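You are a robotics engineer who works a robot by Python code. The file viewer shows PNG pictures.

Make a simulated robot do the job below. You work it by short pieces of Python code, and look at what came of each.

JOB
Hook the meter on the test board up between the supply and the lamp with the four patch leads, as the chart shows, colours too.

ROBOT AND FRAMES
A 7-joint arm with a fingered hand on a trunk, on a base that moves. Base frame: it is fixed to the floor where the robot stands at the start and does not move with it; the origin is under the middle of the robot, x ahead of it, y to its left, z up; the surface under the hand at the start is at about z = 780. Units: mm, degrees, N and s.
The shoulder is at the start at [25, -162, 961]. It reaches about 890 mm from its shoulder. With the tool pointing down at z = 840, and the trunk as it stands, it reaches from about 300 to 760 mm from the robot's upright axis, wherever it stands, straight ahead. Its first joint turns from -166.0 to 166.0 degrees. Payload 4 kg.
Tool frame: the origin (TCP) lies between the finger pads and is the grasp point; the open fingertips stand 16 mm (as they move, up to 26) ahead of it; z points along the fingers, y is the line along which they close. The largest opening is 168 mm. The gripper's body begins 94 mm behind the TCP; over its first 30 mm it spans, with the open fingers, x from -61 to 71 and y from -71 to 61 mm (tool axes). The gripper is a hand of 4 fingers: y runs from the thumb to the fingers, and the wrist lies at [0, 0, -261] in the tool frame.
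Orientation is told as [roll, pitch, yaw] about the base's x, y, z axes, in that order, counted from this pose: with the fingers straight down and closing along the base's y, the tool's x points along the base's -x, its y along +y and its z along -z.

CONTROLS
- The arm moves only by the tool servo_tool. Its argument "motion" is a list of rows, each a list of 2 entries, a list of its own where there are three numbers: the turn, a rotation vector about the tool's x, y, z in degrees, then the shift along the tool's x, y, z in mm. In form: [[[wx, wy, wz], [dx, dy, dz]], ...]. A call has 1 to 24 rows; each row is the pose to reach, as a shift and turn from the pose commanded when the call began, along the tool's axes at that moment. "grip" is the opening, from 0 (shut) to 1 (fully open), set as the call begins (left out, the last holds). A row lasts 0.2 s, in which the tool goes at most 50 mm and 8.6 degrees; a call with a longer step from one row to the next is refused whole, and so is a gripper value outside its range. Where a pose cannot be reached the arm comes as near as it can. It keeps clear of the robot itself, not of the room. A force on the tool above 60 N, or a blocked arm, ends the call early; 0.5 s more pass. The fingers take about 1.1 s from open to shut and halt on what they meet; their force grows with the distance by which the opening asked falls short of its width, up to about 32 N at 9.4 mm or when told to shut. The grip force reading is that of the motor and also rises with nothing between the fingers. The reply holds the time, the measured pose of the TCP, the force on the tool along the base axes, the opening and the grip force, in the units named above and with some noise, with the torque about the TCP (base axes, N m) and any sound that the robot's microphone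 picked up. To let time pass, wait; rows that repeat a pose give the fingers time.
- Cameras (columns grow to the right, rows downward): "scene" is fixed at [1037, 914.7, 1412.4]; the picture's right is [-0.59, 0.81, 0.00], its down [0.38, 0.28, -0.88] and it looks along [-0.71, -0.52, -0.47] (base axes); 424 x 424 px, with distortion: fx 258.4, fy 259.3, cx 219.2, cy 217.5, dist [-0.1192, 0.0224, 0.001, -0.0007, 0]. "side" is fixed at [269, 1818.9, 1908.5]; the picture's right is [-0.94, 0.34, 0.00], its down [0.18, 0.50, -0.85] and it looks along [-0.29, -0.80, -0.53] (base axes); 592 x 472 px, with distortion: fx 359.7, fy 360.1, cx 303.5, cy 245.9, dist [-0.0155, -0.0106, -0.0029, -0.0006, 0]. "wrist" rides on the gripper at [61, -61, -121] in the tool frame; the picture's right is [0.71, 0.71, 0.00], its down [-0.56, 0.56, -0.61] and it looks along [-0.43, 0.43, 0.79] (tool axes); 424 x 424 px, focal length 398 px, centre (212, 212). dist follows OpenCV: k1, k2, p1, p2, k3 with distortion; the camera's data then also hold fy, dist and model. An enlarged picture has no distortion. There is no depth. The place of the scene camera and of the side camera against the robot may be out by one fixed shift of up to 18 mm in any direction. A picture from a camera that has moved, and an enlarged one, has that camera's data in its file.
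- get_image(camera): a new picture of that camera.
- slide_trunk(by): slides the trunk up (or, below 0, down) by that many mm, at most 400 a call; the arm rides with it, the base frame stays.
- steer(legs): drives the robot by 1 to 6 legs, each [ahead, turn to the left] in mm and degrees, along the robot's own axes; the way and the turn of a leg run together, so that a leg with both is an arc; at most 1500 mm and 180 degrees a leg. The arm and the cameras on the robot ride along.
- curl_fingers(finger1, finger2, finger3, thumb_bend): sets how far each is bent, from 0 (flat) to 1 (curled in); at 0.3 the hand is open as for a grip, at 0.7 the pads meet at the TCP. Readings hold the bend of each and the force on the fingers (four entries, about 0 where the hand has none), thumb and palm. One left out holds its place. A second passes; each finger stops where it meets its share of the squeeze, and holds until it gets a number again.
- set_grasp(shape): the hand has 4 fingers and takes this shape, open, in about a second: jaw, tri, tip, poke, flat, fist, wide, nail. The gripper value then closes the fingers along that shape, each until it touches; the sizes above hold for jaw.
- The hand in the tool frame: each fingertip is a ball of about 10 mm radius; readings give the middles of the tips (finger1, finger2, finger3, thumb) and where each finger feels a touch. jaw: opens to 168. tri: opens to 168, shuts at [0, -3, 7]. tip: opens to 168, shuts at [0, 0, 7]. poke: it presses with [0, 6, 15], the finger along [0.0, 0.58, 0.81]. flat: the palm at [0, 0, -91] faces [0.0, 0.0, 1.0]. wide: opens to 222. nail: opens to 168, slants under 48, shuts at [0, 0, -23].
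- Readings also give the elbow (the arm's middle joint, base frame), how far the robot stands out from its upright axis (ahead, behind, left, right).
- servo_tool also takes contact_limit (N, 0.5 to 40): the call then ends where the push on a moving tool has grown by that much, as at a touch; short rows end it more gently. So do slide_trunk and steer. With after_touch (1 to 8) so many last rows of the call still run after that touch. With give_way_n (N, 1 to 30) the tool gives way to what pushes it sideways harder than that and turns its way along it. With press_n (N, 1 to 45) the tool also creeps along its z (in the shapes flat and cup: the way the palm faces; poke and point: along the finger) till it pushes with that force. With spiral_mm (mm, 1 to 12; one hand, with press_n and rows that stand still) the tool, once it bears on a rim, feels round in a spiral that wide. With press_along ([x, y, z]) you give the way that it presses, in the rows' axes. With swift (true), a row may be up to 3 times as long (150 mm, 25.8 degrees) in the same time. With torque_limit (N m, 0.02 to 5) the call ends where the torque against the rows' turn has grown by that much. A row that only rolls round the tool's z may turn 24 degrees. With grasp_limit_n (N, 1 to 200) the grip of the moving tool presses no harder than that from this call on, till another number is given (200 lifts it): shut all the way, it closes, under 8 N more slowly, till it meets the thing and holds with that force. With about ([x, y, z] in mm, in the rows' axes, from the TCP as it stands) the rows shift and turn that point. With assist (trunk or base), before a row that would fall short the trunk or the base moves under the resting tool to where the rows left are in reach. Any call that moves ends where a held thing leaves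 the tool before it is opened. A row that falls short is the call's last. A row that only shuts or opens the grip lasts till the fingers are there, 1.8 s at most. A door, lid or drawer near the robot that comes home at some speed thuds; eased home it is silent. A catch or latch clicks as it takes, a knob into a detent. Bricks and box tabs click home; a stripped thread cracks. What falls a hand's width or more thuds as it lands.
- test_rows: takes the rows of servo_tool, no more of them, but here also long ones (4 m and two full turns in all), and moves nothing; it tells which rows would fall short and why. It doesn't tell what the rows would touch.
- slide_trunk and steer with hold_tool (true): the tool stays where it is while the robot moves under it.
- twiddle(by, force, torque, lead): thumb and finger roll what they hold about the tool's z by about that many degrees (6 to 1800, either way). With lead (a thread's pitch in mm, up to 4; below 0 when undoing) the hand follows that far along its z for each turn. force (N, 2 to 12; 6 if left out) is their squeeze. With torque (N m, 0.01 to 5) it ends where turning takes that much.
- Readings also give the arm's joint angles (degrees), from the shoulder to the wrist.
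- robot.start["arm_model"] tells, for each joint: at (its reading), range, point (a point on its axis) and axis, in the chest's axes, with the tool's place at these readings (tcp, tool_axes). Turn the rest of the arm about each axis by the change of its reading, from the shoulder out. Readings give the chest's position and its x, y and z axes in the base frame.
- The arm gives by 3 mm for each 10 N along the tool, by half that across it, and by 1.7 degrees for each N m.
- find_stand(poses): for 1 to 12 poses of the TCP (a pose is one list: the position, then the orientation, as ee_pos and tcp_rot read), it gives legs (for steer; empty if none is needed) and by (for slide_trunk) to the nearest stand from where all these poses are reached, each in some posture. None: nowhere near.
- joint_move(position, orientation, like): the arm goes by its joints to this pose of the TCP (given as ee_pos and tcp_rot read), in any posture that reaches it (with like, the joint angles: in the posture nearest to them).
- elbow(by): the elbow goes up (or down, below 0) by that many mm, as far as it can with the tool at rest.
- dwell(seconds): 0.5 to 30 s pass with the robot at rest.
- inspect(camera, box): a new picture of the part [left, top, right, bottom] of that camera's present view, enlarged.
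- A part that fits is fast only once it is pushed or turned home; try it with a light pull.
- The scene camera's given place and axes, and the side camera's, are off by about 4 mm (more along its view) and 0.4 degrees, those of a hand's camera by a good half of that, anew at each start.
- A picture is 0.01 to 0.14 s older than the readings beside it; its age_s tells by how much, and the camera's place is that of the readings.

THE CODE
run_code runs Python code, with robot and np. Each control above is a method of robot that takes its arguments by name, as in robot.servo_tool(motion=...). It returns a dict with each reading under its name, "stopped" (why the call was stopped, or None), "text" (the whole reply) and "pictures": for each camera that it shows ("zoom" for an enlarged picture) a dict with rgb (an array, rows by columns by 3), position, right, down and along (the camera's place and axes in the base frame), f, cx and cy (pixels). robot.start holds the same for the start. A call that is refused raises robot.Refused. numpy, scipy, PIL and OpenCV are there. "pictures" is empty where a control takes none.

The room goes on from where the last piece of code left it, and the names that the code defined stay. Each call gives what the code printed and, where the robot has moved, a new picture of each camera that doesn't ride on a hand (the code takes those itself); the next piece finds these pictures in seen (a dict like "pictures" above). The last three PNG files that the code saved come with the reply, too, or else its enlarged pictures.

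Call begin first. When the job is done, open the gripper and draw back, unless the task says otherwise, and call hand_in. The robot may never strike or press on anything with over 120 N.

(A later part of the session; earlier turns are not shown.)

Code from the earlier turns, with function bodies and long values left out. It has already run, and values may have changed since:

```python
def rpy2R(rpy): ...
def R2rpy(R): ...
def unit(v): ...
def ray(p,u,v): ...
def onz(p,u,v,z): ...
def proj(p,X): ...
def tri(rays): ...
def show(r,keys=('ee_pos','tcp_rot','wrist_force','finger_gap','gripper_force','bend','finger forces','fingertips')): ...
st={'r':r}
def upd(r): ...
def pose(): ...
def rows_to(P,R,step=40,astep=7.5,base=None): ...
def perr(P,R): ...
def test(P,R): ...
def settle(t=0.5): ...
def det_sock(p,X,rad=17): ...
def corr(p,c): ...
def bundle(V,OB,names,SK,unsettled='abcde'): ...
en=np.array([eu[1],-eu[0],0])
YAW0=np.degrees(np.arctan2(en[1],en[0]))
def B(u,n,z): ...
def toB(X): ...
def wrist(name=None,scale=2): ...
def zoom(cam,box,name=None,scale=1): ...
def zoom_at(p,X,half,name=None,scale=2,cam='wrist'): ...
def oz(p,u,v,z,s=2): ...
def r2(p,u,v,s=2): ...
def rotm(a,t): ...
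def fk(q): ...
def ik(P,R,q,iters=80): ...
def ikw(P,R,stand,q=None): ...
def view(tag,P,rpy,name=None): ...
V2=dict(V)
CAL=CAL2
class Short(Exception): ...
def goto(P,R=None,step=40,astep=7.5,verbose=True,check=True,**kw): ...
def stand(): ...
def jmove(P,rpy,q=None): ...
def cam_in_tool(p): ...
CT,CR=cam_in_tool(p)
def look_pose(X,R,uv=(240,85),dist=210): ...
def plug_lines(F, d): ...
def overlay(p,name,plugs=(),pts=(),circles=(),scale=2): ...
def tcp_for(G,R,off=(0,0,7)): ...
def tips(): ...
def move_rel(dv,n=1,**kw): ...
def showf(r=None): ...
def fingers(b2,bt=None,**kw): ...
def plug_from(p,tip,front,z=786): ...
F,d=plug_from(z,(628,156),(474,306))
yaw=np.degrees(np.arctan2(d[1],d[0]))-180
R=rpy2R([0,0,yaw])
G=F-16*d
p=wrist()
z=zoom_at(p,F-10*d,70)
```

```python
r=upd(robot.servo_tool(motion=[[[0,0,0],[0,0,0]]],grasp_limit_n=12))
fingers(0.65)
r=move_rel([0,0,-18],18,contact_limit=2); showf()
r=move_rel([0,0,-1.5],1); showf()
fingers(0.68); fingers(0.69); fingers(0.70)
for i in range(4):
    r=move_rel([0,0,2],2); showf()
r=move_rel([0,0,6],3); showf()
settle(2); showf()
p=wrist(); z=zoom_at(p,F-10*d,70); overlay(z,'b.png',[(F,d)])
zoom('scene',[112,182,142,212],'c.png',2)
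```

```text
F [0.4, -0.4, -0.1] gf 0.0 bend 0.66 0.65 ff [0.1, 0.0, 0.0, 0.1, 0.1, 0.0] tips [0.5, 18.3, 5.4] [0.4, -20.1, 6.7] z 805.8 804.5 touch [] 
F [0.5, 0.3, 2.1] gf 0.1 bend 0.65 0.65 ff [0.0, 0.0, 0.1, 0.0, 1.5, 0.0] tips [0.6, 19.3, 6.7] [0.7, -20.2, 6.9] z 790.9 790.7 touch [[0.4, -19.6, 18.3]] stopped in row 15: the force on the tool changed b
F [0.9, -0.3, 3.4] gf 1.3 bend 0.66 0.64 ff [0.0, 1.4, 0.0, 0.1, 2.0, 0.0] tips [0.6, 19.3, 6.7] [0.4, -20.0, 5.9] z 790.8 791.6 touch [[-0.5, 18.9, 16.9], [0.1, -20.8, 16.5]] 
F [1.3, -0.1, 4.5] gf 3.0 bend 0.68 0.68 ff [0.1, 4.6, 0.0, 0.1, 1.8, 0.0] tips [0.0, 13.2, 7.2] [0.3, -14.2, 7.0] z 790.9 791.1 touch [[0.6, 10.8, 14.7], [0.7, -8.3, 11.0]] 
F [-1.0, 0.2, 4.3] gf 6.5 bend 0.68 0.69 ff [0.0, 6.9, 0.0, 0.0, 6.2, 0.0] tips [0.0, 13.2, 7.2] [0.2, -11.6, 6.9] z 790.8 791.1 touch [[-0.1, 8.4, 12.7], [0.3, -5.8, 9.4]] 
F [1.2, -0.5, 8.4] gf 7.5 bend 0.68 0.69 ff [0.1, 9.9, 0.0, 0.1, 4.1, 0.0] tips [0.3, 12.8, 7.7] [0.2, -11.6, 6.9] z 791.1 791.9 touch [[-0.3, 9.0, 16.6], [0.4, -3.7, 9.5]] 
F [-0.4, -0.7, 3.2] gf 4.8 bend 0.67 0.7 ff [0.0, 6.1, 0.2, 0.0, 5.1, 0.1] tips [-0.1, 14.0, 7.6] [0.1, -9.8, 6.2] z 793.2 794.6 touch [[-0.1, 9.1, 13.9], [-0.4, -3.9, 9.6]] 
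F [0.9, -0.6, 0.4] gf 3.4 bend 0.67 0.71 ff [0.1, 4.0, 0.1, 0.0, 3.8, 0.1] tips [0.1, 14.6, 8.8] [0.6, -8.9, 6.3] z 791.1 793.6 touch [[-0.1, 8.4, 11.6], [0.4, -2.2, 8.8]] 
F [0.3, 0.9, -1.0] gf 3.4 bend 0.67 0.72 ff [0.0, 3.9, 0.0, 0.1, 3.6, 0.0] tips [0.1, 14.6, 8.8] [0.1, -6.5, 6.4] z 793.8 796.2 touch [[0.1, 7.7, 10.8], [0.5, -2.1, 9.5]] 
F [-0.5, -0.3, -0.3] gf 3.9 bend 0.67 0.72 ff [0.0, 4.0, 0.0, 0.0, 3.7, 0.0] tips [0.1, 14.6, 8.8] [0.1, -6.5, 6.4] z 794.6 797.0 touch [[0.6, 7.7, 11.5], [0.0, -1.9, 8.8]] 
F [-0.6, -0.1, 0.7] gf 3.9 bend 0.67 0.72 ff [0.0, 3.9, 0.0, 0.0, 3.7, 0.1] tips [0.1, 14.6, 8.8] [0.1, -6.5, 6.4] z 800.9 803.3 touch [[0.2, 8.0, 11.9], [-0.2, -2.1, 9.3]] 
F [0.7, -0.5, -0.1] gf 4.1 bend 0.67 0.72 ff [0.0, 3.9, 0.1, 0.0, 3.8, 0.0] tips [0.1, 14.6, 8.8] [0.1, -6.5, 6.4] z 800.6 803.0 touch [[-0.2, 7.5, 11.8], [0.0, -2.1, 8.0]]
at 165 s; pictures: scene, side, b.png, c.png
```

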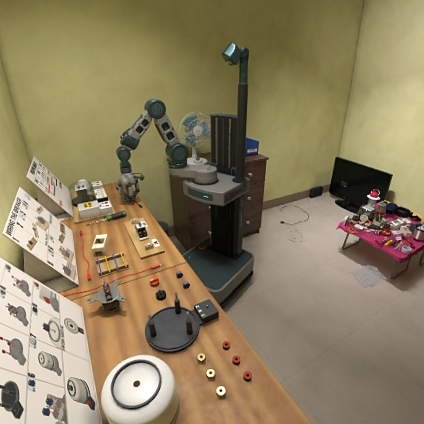

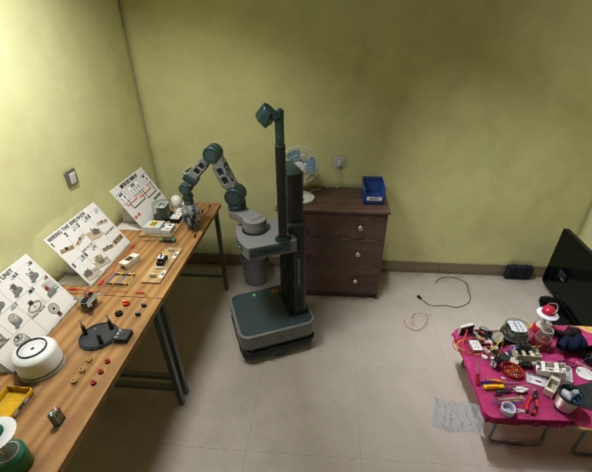

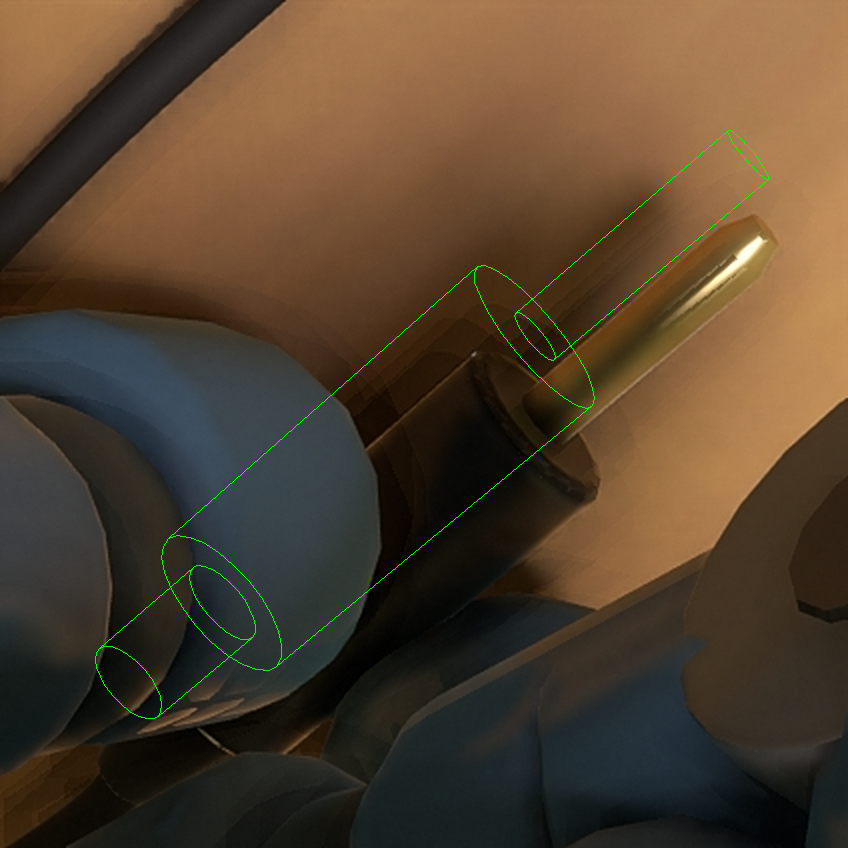

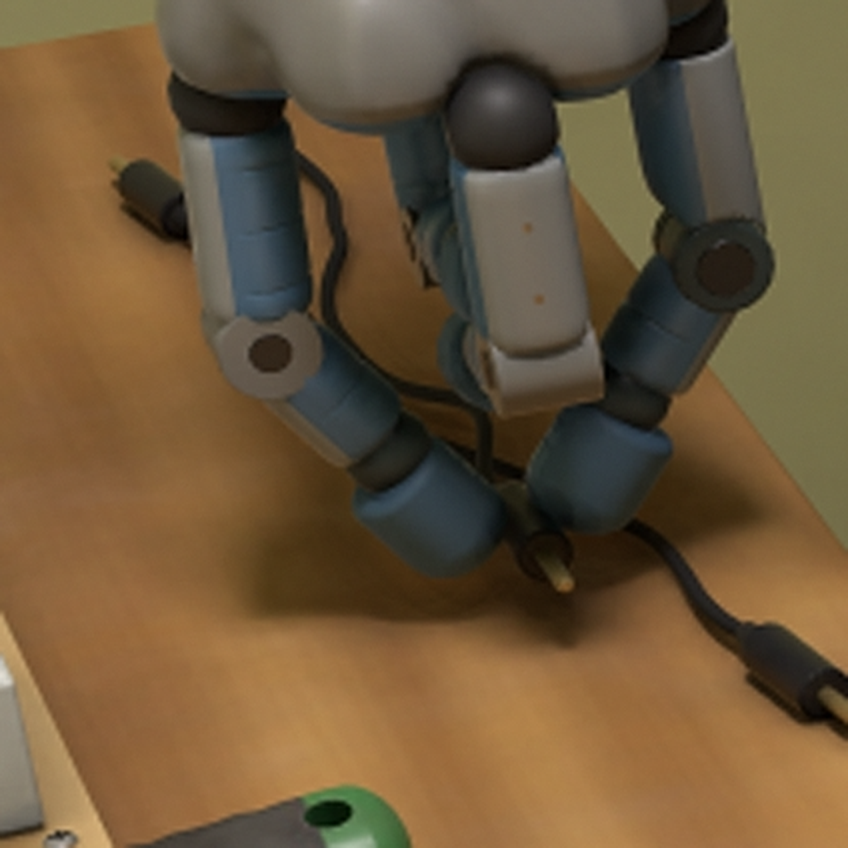

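```python
Vc={k:corr(v,CAL) for k,v in V2.items()}
X,e=tri([r2(Vc['d'],806,95),r2(Vc['i'],755,316),r2(Vc['c'],484,494),r2(Vc['ng'],805,286)]); print('screw',toB(X),e)
X,e=tri([r2(Vc['d'],823,68),r2(Vc['i'],790,308),r2(Vc['c'],501,503),r2(Vc['ng'],838,260)]); print('corner',toB(X),e)
for zz in (790,792):
  print(zz,[toB(oz(Vc['ng'],u,v,zz)) for u,v in [(400,266),(100,270),(838,260)]])
print([toB(oz(Vc['ng'],u,v,780)) for u,v in [(400,255),(100,259),(830,248)]])
print('block',[toB(oz(Vc['nf'],u,v,824)) for u,v in [(155,219),(598,312),(557,457),(150,372)]])
print('supply',[toB(oz(Vc['ng'],u,v,824)) for u,v in [(520,347),(817,346),(768,498),(511,500)]])
print('lamp',[toB(oz(Vc['b'],u,v,824)) for u,v in [(150,204),(288,148),(378,332),(255,372)]])
print('table edge',[toB(oz(Vc['a'],u,v,780)) for u,v in [(800,10),(845,470)]],[toB(oz(Vc['b'],u,v,780)) for u,v in [(752,5),(822,560)]])
print('table end',[toB(oz(Vc['g'],u,v,780)) for u,v in [(273,568),(530,538)]])
r=move_rel([0,0,30],6); showf()
zoom('side',[150,185,230,250],'a.png',2)
zoom('scene',[100,165,160,225],'b.png',2)
```

```text
screw [180.  -21.5 789.5] [0.5038476897339034, 0.4134252346491398, 1.3892718239851447, 0.5134845871024674]
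corner [188.5 -29.6 788.7] [0.9994930418841118, 1.6420049181810066, 3.4663554229539133, 0.9122956428759977]
790 [array([ 49.5, -31.6, 790. ]), array([-45.9, -32. , 790. ]), array([187. , -31.1, 790. ])]
792 [array([ 49.6, -32.6, 792. ]), array([-44.9, -33. , 792. ]), array([185.9, -32.1, 792. ])]
[array([ 49.2, -30.6, 780. ]), array([-49.4, -31. , 780. ]), array([188.7, -30.4, 780. ])]
block [array([-134.8,  -19.3,  824. ]), array([ 21.1, -19.6, 824. ]), array([ 22.3,  38.9, 824. ]), array([-135.1,   39.4,  824. ])]
supply [array([ 84.7, -22.3, 824. ]), array([170.2, -21.1, 824. ]), array([170.8,  38.7, 824. ]), array([ 84.9,  38.1, 824. ])]
lamp [array([-284.3,   39. ,  824. ]), array([-284.3,  -20.8,  824. ]), array([-199.4,  -20.4,  824. ]), array([-200.2,   39.1,  824. ])]
table edge [array([-119.7, -198.8,  780. ]), array([ 145.3, -199.9,  780. ])] [array([-257.5, -199.1,  780. ]), array([  76.5, -200.2,  780. ])]
table end [array([-325.6, -199.2,  780. ]), array([-329. ,  -22.8,  780. ])]
F [0.5, 0.2, 0.2] gf 3.9 bend 0.67 0.72 ff [0.0, 3.9, 0.1, 0.1, 3.7, 0.0] tips [0.1, 14.6, 8.8] [0.1, -6.5, 6.4] z 828.9 831.3 touch [[-0.2, 7.8, 10.7], [0.5, -2.5, 9.2]]
at 167 s; pictures: scene, side, a.png, b.png
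```

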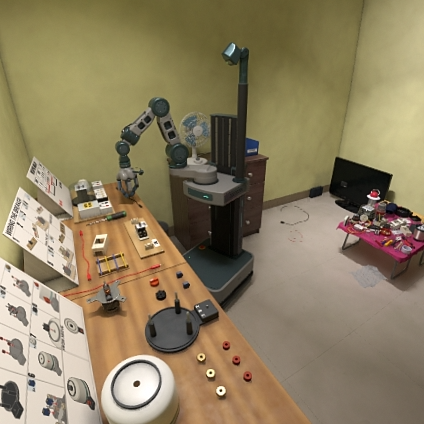

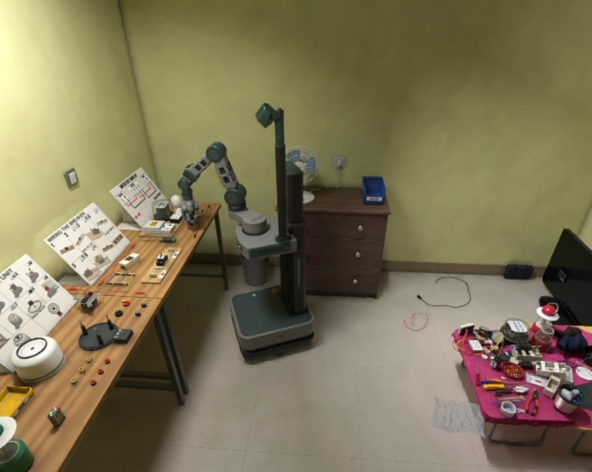

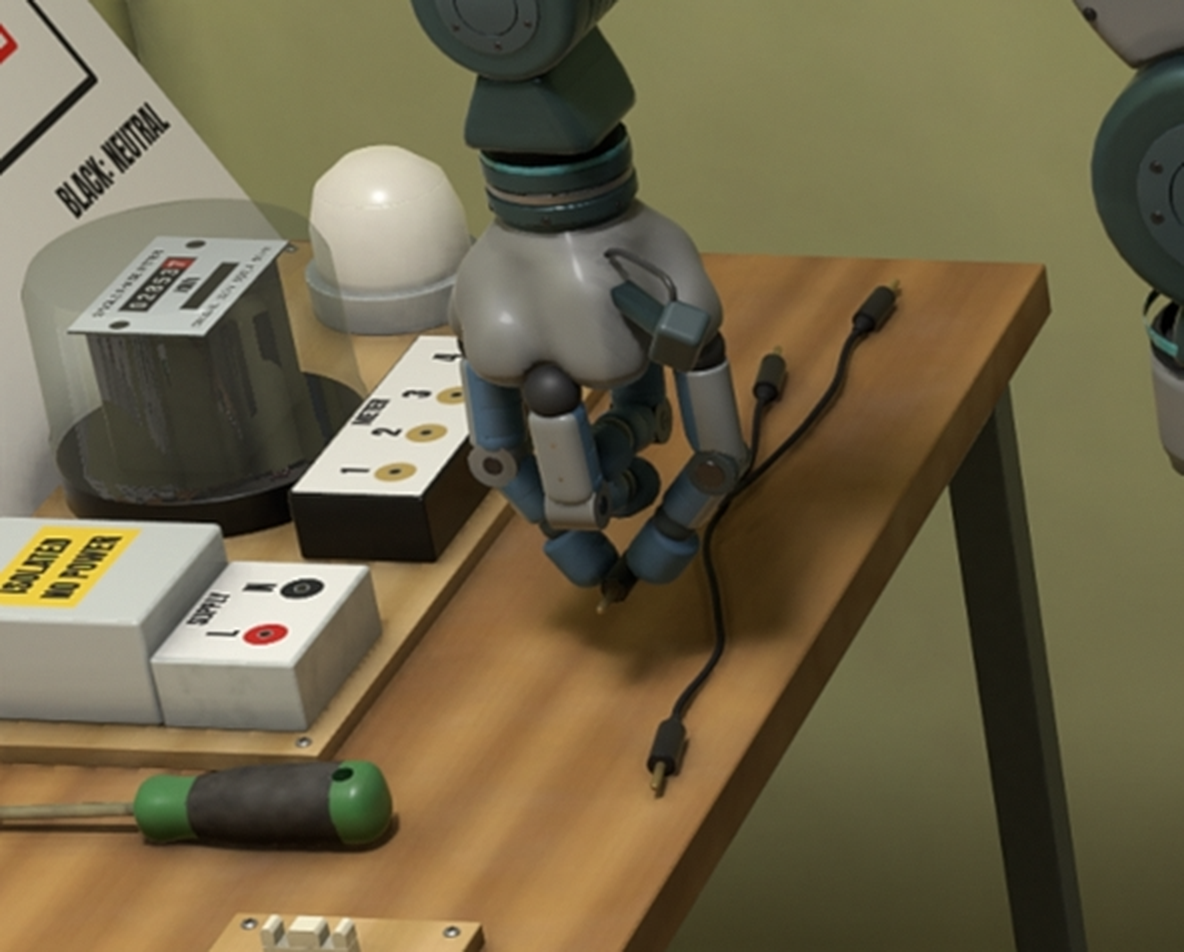

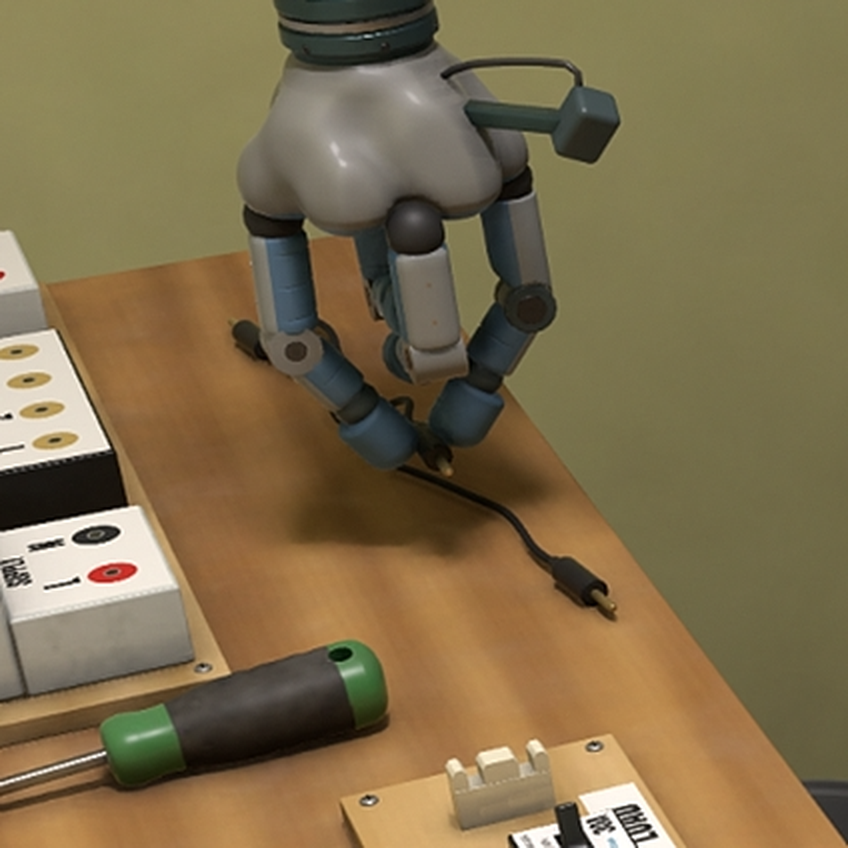

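```python
R=rpy2R([0,0,YAW0+180-360]);  # pin along +n means tool x = +n
print(np.round(R[:,0],2),en)
rows=rows_to(B(50,-75,825),R,15,5); print(len(rows))
t=robot.test_rows(motion=rows); print(t['text'])
print(ikw(B(50,-50,800),rpy2R([0,42,YAW0+180]),stand()))
```

```text
[ 0.9 -0.4  0. ] [ 0.9 -0.4  0. ]
18
every row is in reach
fingertips at the last pose, as now bent (base frame): [[276.0, -336.0, 851.0], [284.0, -356.0, 818.0], [311.0, -352.0, 882.0], [294.0, -335.0, 821.0]]
(array([100.4, -77. ,  30.2, 129.2,   0.2, -21.4,  90.3]), np.float64(2.8857188049560394e-13), np.float64(17.76483297670515))
at 167 s; pictures: scene, side
```

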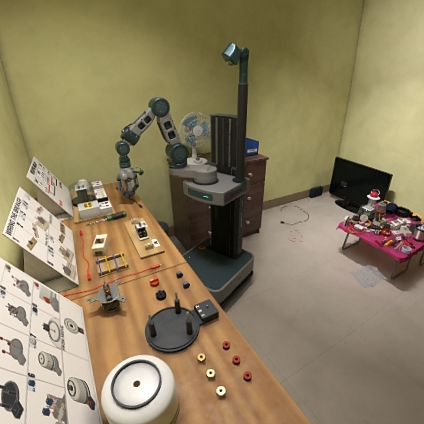

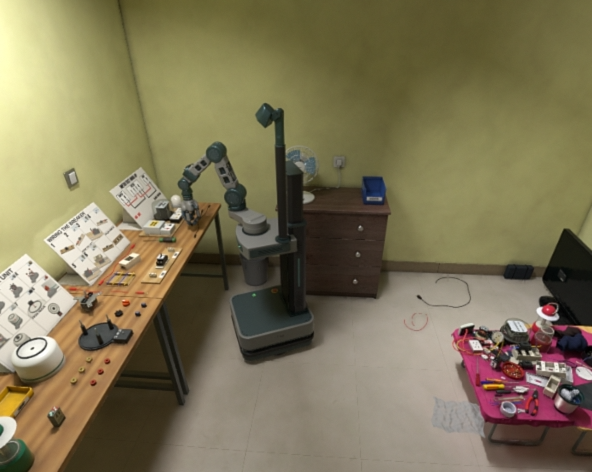

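```python
goto(B(48,-75,822),R,15,5); showf()
settle()
def toolcam(p):
    q=dict(p); q['position']=CT; q['right'],q['down'],q['along']=CR.T; return q
def pinch_mid():
    f=np.array(st['r']['fingertips']); return (f[1]+f[3])/2
def hand_zoom(name,half=70):
    z=zoom('wrist',[250-half,150-half,250+half,150+half],name,2); return z
def on_plane(p,u,v,n,c,s=2):
    o,d=ray(p,u/s,v/s); return o+d*((c-o)@n)/(d@n)
p=wrist('a.png'); z=hand_zoom('b.png')
zoom('side',[150,185,230,250],'c.png',2)
```

```text
goto [ 289.6 -343.8  822. ] err [ 0.3  0.  -2.8] 0.5 F [0.1, 0.0, -0.8] q [53.7, -16.5, 22.0, 115.4, -0.5, 42.8, 76.6] 
F [0.1, 0.0, -0.8] gf 4.1 bend 0.67 0.72 ff [0.1, 3.8, 0.1, 0.1, 3.7, 0.1] tips [0.1, 14.6, 8.8] [0.1, -7.7, 5.3] z 815.9 819.6 touch [[-0.5, 8.6, 10.4], [0.0, -2.0, 8.9]]
at 171 s; pictures: scene, side, a.png, b.png, c.png
```

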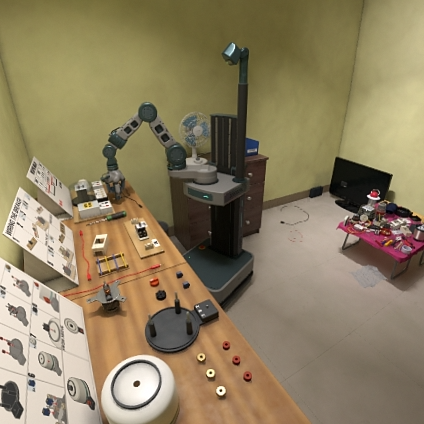

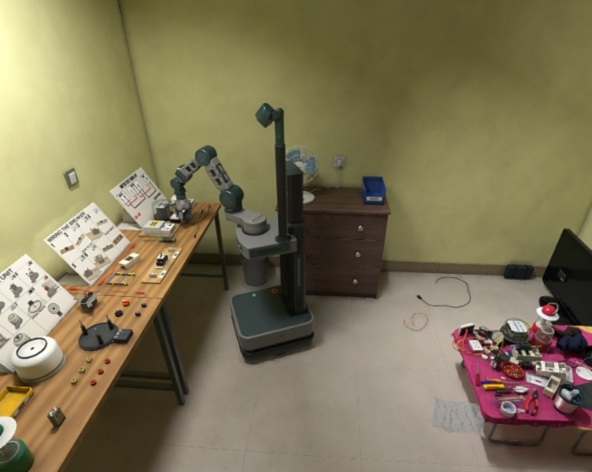

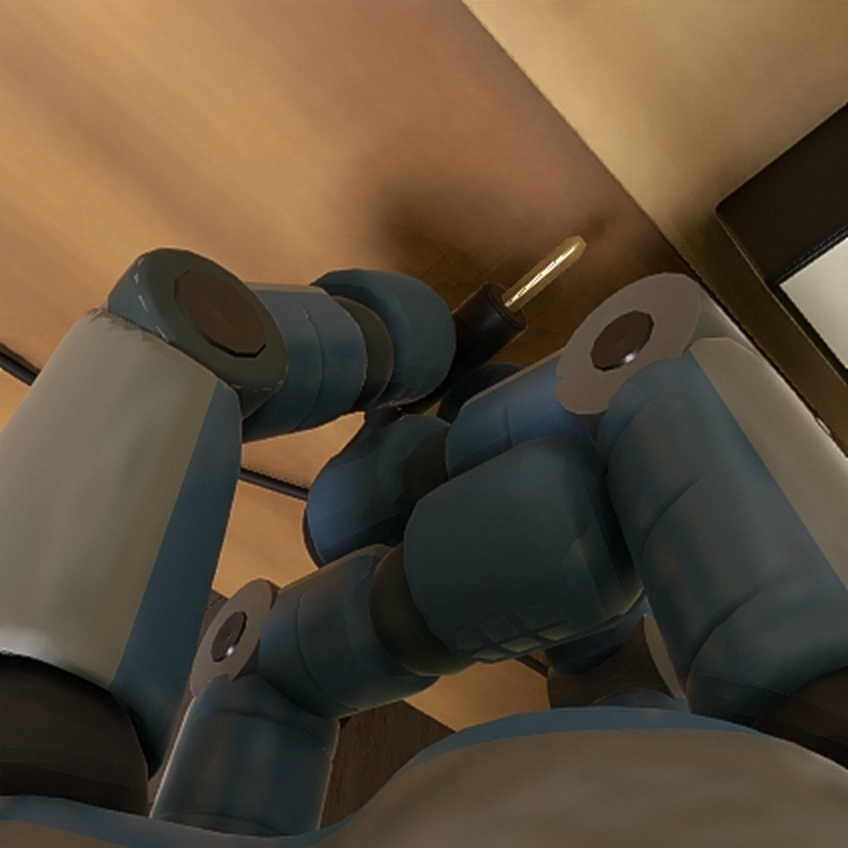

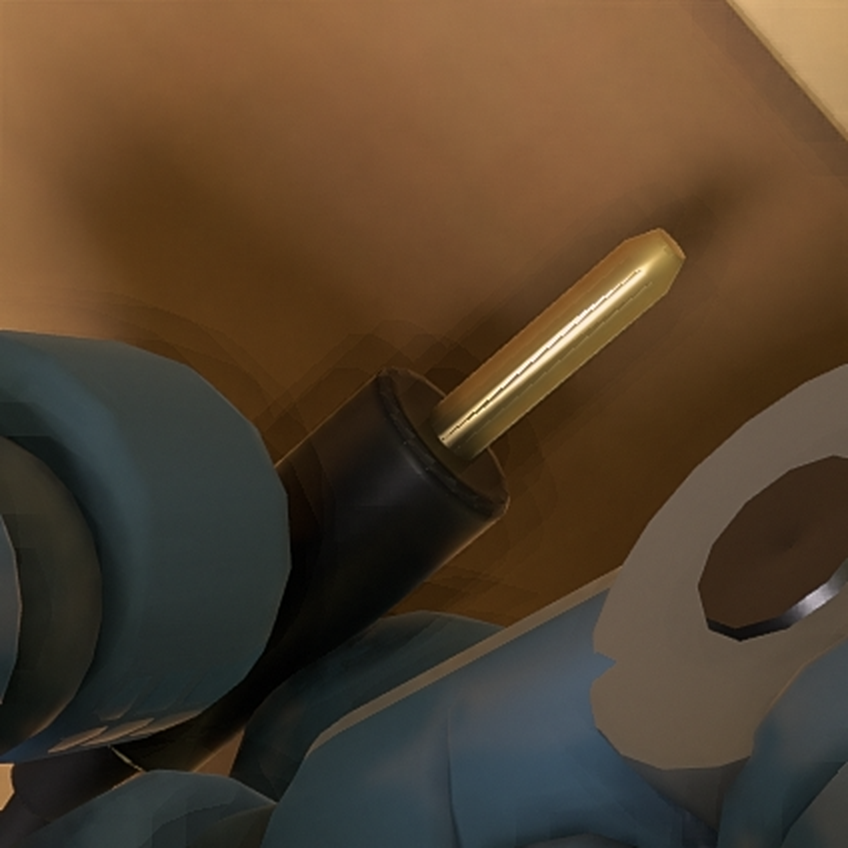

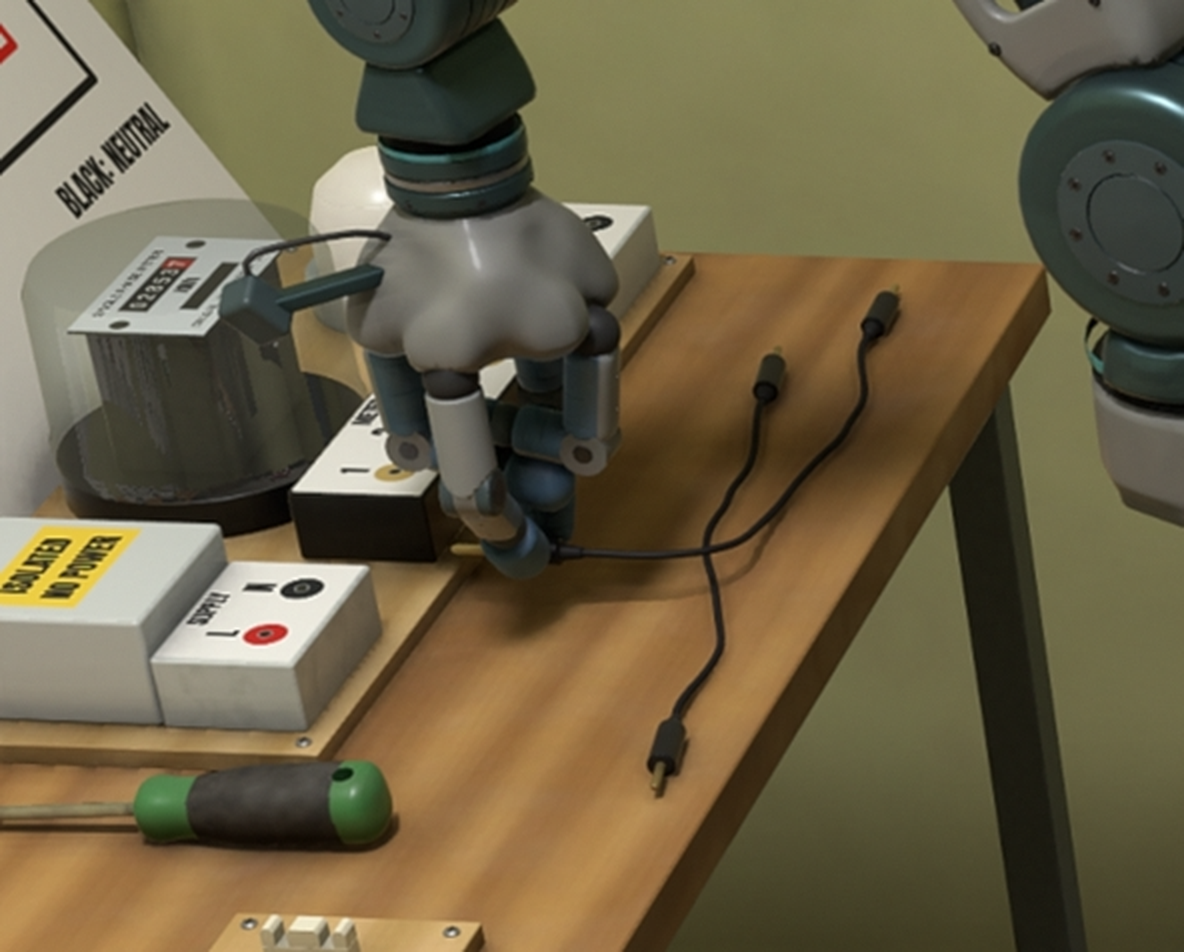

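```python
ey=np.array([0,1.,0])
def inhand(z,tip,front,y=None):
    zt=toolcam(z); m=pinch_mid()
    if y is not None: m[1]=y
    T=on_plane(zt,*tip,ey,m); Fh=on_plane(zt,*front,ey,m); dh=unit(T-Fh)
    s=(Fh-m)@dh; off=(Fh-m)-s*dh
    print('mid',m,'front',Fh,'tip',T,'len %.1f  theta %.1f  s %.1f delta %.1f'%(np.linalg.norm(T-Fh),np.degrees(np.arctan2(dh[2],dh[0])),s,off@np.array([-dh[2],0,dh[0]])))
    return Fh,dh
Fh,dh=inhand(z,(672,243),(448,437))
Fh,dh=inhand(z,(672,243),(448,437),2.5)
overlay(toolcam(z),'a.png',[(Fh,dh)],pts=[np.array(st['r']['fingertips'][1]),np.array(st['r']['fingertips'][3])])
print([toB(oz(p,u,v,789)) for u,v in [(463,0),(680,275)]], toB(pose()[0]))
```

```text
mid [0.1 3.4 7.1] front [15.6  3.4 16.1] tip [34.2  3.4 17. ] len 18.6  theta 2.9  s 16.0 delta 8.3
mid [0.1 2.5 7.1] front [16.3  2.5 14.1] tip [34.6  2.5 15. ] len 18.3  theta 2.9  s 16.5 delta 6.3
[array([ 87.8, -30.6, 789. ]), array([ 16.3, -33.7, 789. ])] [ 47.7 -75.4 824.7]
at 171 s; pictures: a.png
```

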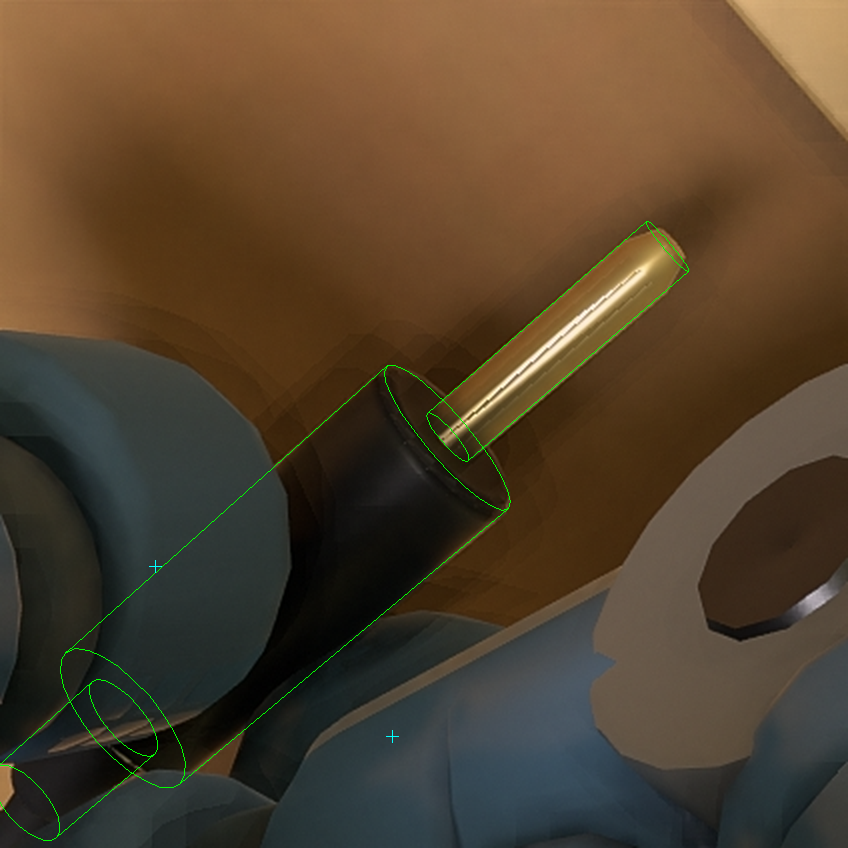

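```python
YB=YAW0+180
R=rpy2R([0,22,YB])
Ft=B(48,-28.8,796.2)
P=Ft-R@Fh
goto(P+[0,0,12],R,15,5); showf()
goto(P+[0,0,5],R); settle(); print(perr(P+[0,0,5],R)); showf()
zoom('side',[160,200,200,232],'a.png',2)
z=hand_zoom('b.png')
```

```text
goto [ 314.3 -351.9  815.2] err [-1.1 -0.4 -0.2] 0.2 F [-0.4, -0.3, 0.4] q [57.0, -18.0, 15.9, 133.4, -5.5, 9.4, 76.8] 
F [-0.4, -0.3, 0.4] gf 4.2 bend 0.67 0.72 ff [0.0, 3.8, 0.0, 0.0, 3.6, 0.0] tips [0.1, 14.6, 8.8] [0.1, -7.7, 5.3] z 807.3 810.5 touch [[-0.2, 7.7, 10.8], [-0.4, -2.1, 8.9]] 
goto [ 314.3 -351.9  808.2] err [0.2 1.1 1. ] 0.2 F [0.3, -0.4, 0.5] q [57.1, -17.9, 17.2, 133.7, -5.6, 7.8, 76.5] 
(array([0.3, 1.6, 1.4]), np.float64(0.18703308110386915))
F [-0.6, -0.5, -0.5] gf 3.9 bend 0.67 0.72 ff [0.0, 3.6, 0.0, 0.0, 3.5, 0.0] tips [0.1, 14.6, 8.8] [0.1, -7.7, 5.3] z 798.7 801.9 touch [[0.2, 7.8, 11.3], [0.0, -1.5, 9.8]]
at 174 s; pictures: scene, side, a.png, b.png
```

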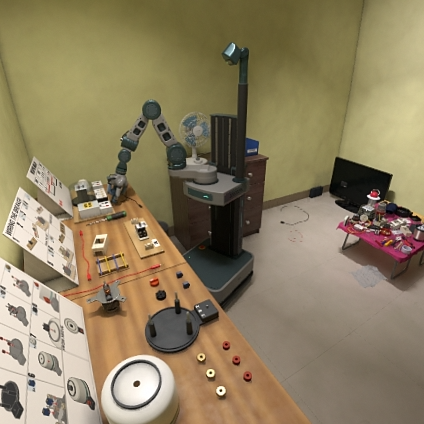

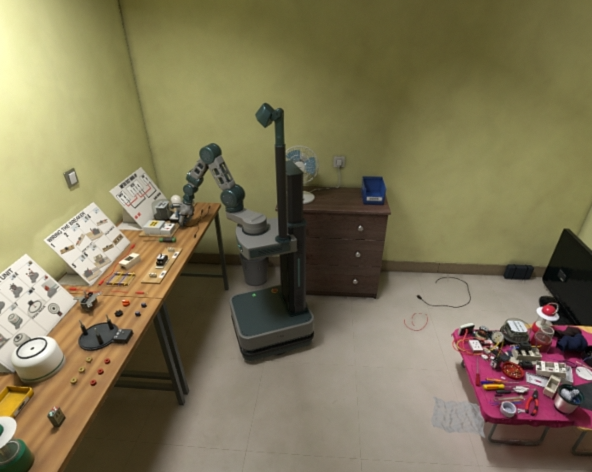

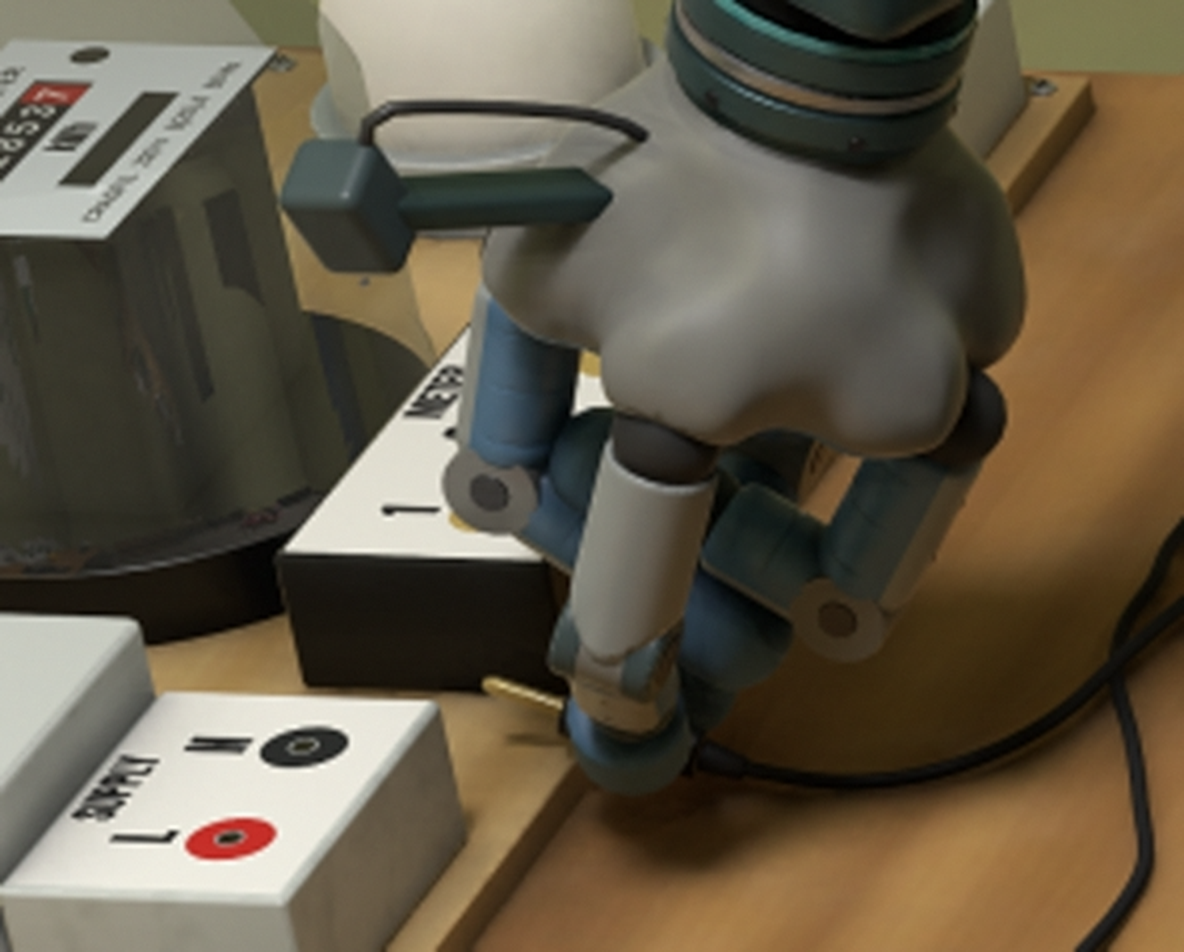

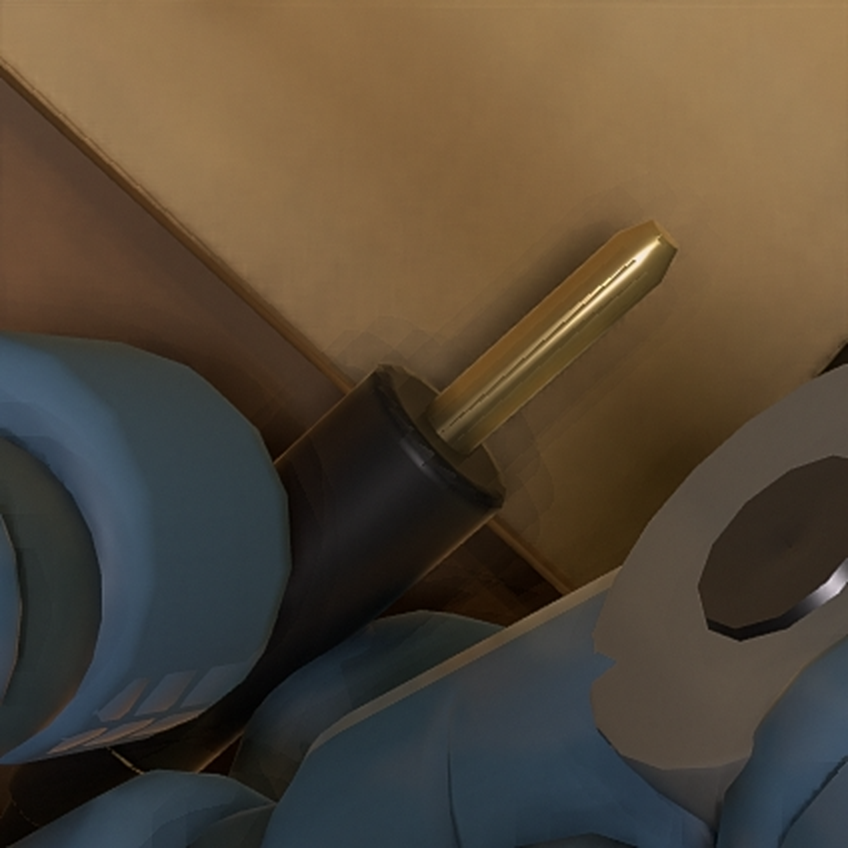

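```python
Fh,dh=inhand(z,(666,233),(444,434),2.5)
P_,R_=pose()
def cam_pose(z):
    B_=np.array([z['right'],z['down'],z['along']]).T; R=B_@CR.T; return z['position']-R@CT,R
Pz,Rz=cam_pose(z)
print('front',toB(Pz+Rz@Fh),'edge',toB(oz(z,0,62,789)),toB(oz(z,570,592,789)))
r=move_rel([0,0,-8],8,contact_limit=1.5); showf()
for i in range(5):
    r=move_rel([0,0,-1],1); showf()
zoom('side',[160,200,200,232],'a.png',2)
z=hand_zoom('b.png')
```

```text
mid [0.1 2.5 7.1] front [16.   2.5 14.8] tip [34.4  2.5 16.7] len 18.5  theta 5.7  s 16.6 delta 6.2
front [ 46.  -29.  798.2] edge [ 81.1 -30.2 789. ] [ 26.2 -30.3 789. ]
F [-0.9, 0.6, 1.1] gf 3.9 bend 0.66 0.73 ff [0.1, 4.1, 0.0, 0.0, 3.9, 0.1] tips [0.1, 14.6, 8.8] [0.1, -7.7, 5.3] z 794.8 798.0 touch [[0.1, 8.2, 11.2], [0.8, -1.6, 8.4]] stopped in row 7: the force on the tool changed by
F [0.4, -0.2, 1.7] gf 4.3 bend 0.66 0.73 ff [0.0, 4.5, 0.1, 0.0, 4.6, 0.0] tips [0.1, 14.6, 8.8] [0.1, -7.7, 5.3] z 794.3 797.5 touch [[-0.1, 8.6, 11.3], [-0.4, -2.1, 9.3]] 
F [-2.1, -0.3, 2.9] gf 5.4 bend 0.66 0.73 ff [0.0, 5.2, 0.0, 0.0, 4.2, 0.0] tips [0.1, 14.6, 8.8] [0.1, -7.7, 5.3] z 794.1 797.3 touch [[-0.7, 8.0, 10.8], [0.5, -0.6, 9.2]] 
F [-0.9, 0.8, 4.1] gf 5.3 bend 0.66 0.73 ff [0.0, 5.5, 0.0, 0.0, 5.5, 0.0] tips [0.1, 14.6, 8.8] [0.1, -7.7, 5.3] z 793.8 797.0 touch [[0.4, 8.2, 9.9], [-0.6, -2.3, 8.7]] 
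F [-0.4, 0.3, 4.0] gf 3.1 bend 0.68 0.7 ff [0.1, 4.1, 0.0, 0.1, 2.6, 0.1] tips [-0.1, 12.7, 7.4] [0.0, -11.8, 9.5] z 796.1 794.2 touch [[-0.2, 5.6, 11.4], [-0.3, -4.9, 11.4]] 
F [0.0, 0.9, 7.7] gf 4.8 bend 0.68 0.7 ff [0.0, 5.7, 0.0, 0.1, 4.8, 0.1] tips [0.4, 14.2, 8.0] [-0.4, -10.7, 6.7] z 792.7 793.5 touch [[-0.6, 6.5, 10.4], [-0.8, -5.5, 10.4]]
at 178 s; pictures: scene, side, a.png, b.png
```

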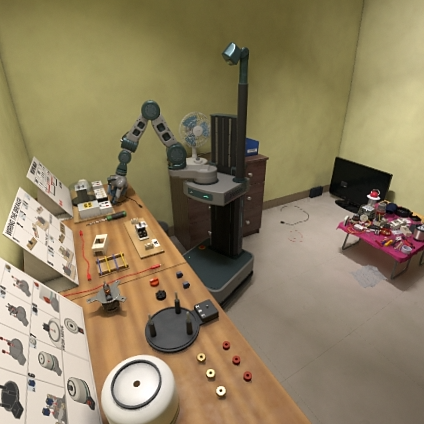

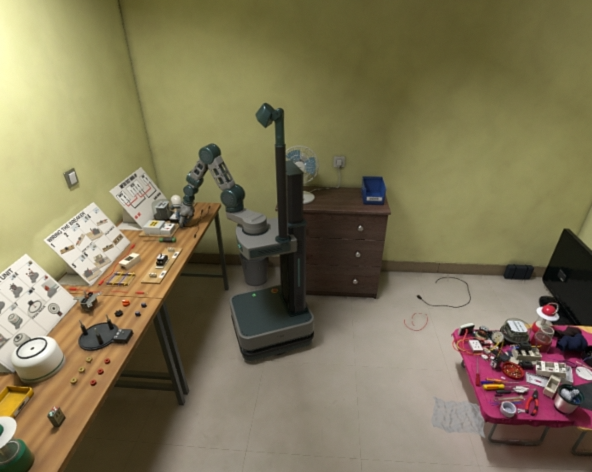

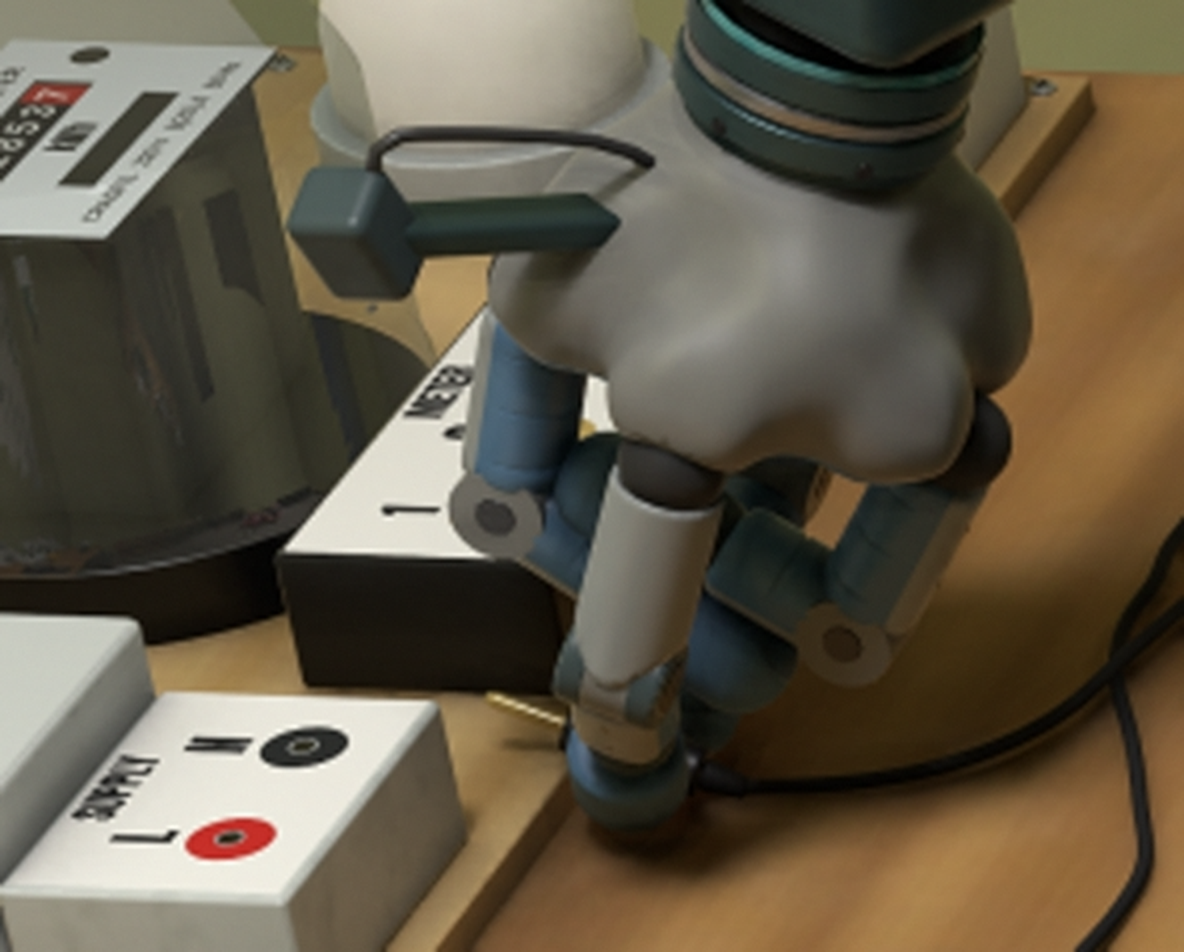

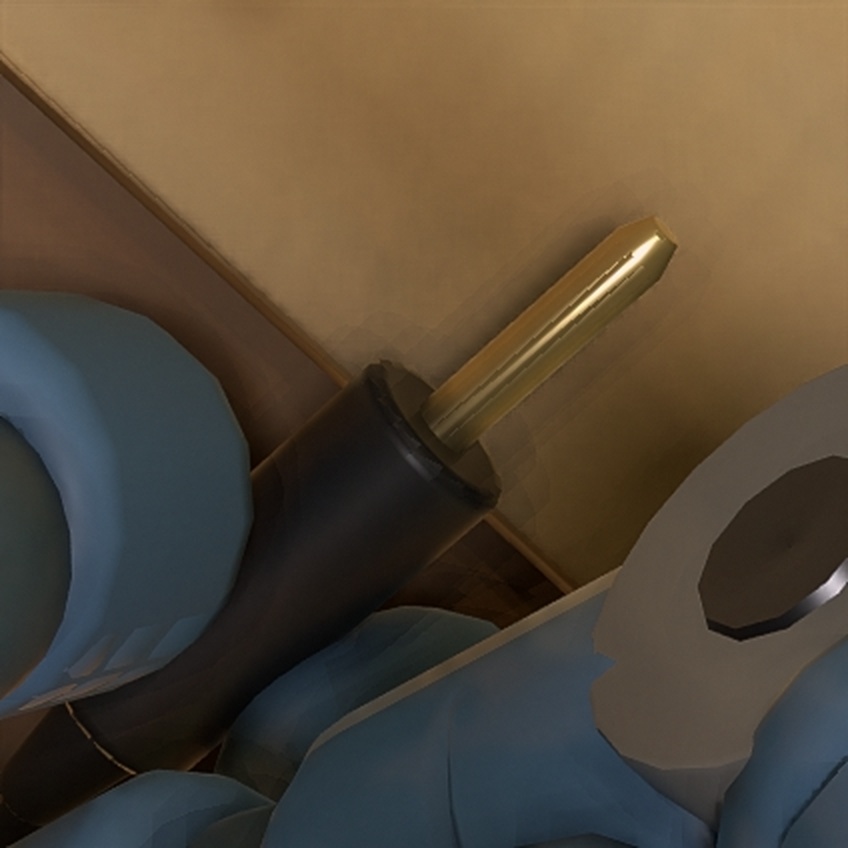

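```python
r=move_rel([0,0,-1],1); showf()
def spin(deg,n=6,dv=(0,0,0),about=None,**kw):
    R=pose()[1]; d=R.T@np.array(dv,float)
    ab=[0,0,7.0] if about is None else list(map(float,about))
    return upd(robot.servo_tool(motion=[[[0,deg*i/n,0],list(map(float,d*i/n))] for i in range(1,n+1)],about=ab,**kw))
for i in range(3):
    r=spin(8,4); showf(); print(r['tcp_rot'],r['joint angles'])
zoom('side',[160,200,200,232],'a.png',2)
z=hand_zoom('b.png')
```

```text
F [-0.8, 0.7, 6.9] gf 7.5 bend 0.66 0.7 ff [0.1, 7.1, 0.0, 0.0, 8.0, 0.0] tips [-0.1, 16.0, 9.6] [-0.2, -8.9, 6.1] z 792.9 796.1 touch [[0.0, 8.7, 10.2], [0.0, -3.0, 9.4]] 
F [-0.7, 0.0, 8.6] gf 8.2 bend 0.66 0.71 ff [0.0, 7.5, 0.0, 0.0, 8.1, 0.0] tips [-0.1, 16.0, 9.6] [-0.1, -8.3, 6.3] z 791.0 793.7 touch [[0.5, 8.5, 9.7], [0.1, -2.5, 9.9]] 
[0.4, 30.1, 156.3] [59.0, -18.6, 18.1, 141.0, -8.0, -8.1, 74.3]
F [-1.7, 2.0, 7.5] gf 8.1 bend 0.66 0.71 ff [0.1, 6.8, 0.0, 0.1, 8.9, 0.0] tips [0.4, 17.0, 9.0] [-0.1, -8.3, 6.3] z 791.6 793.4 touch [[-0.9, 9.4, 10.1], [-0.6, -1.8, 9.9]] 
[0.1, 38.1, 156.2] [62.0, -19.9, 20.7, 146.6, -12.0, -23.5, 70.6]
F [0.2, 1.4, 1.8] gf 7.7 bend 0.66 0.71 ff [0.1, 8.7, 0.1, 0.0, 6.7, 0.1] tips [-0.2, 16.4, 9.4] [-0.1, -8.3, 6.3] z 791.7 793.8 touch [[-1.9, 11.9, 10.7], [1.0, -1.6, 6.1]] stopped in row 4: the held thing left the tool; th
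[0.3, 46.0, 156.7] [73.6, -36.7, 26.7, 147.3, -12.1, -38.5, 72.9]
at 183 s; pictures: scene, side, a.png, b.png
```

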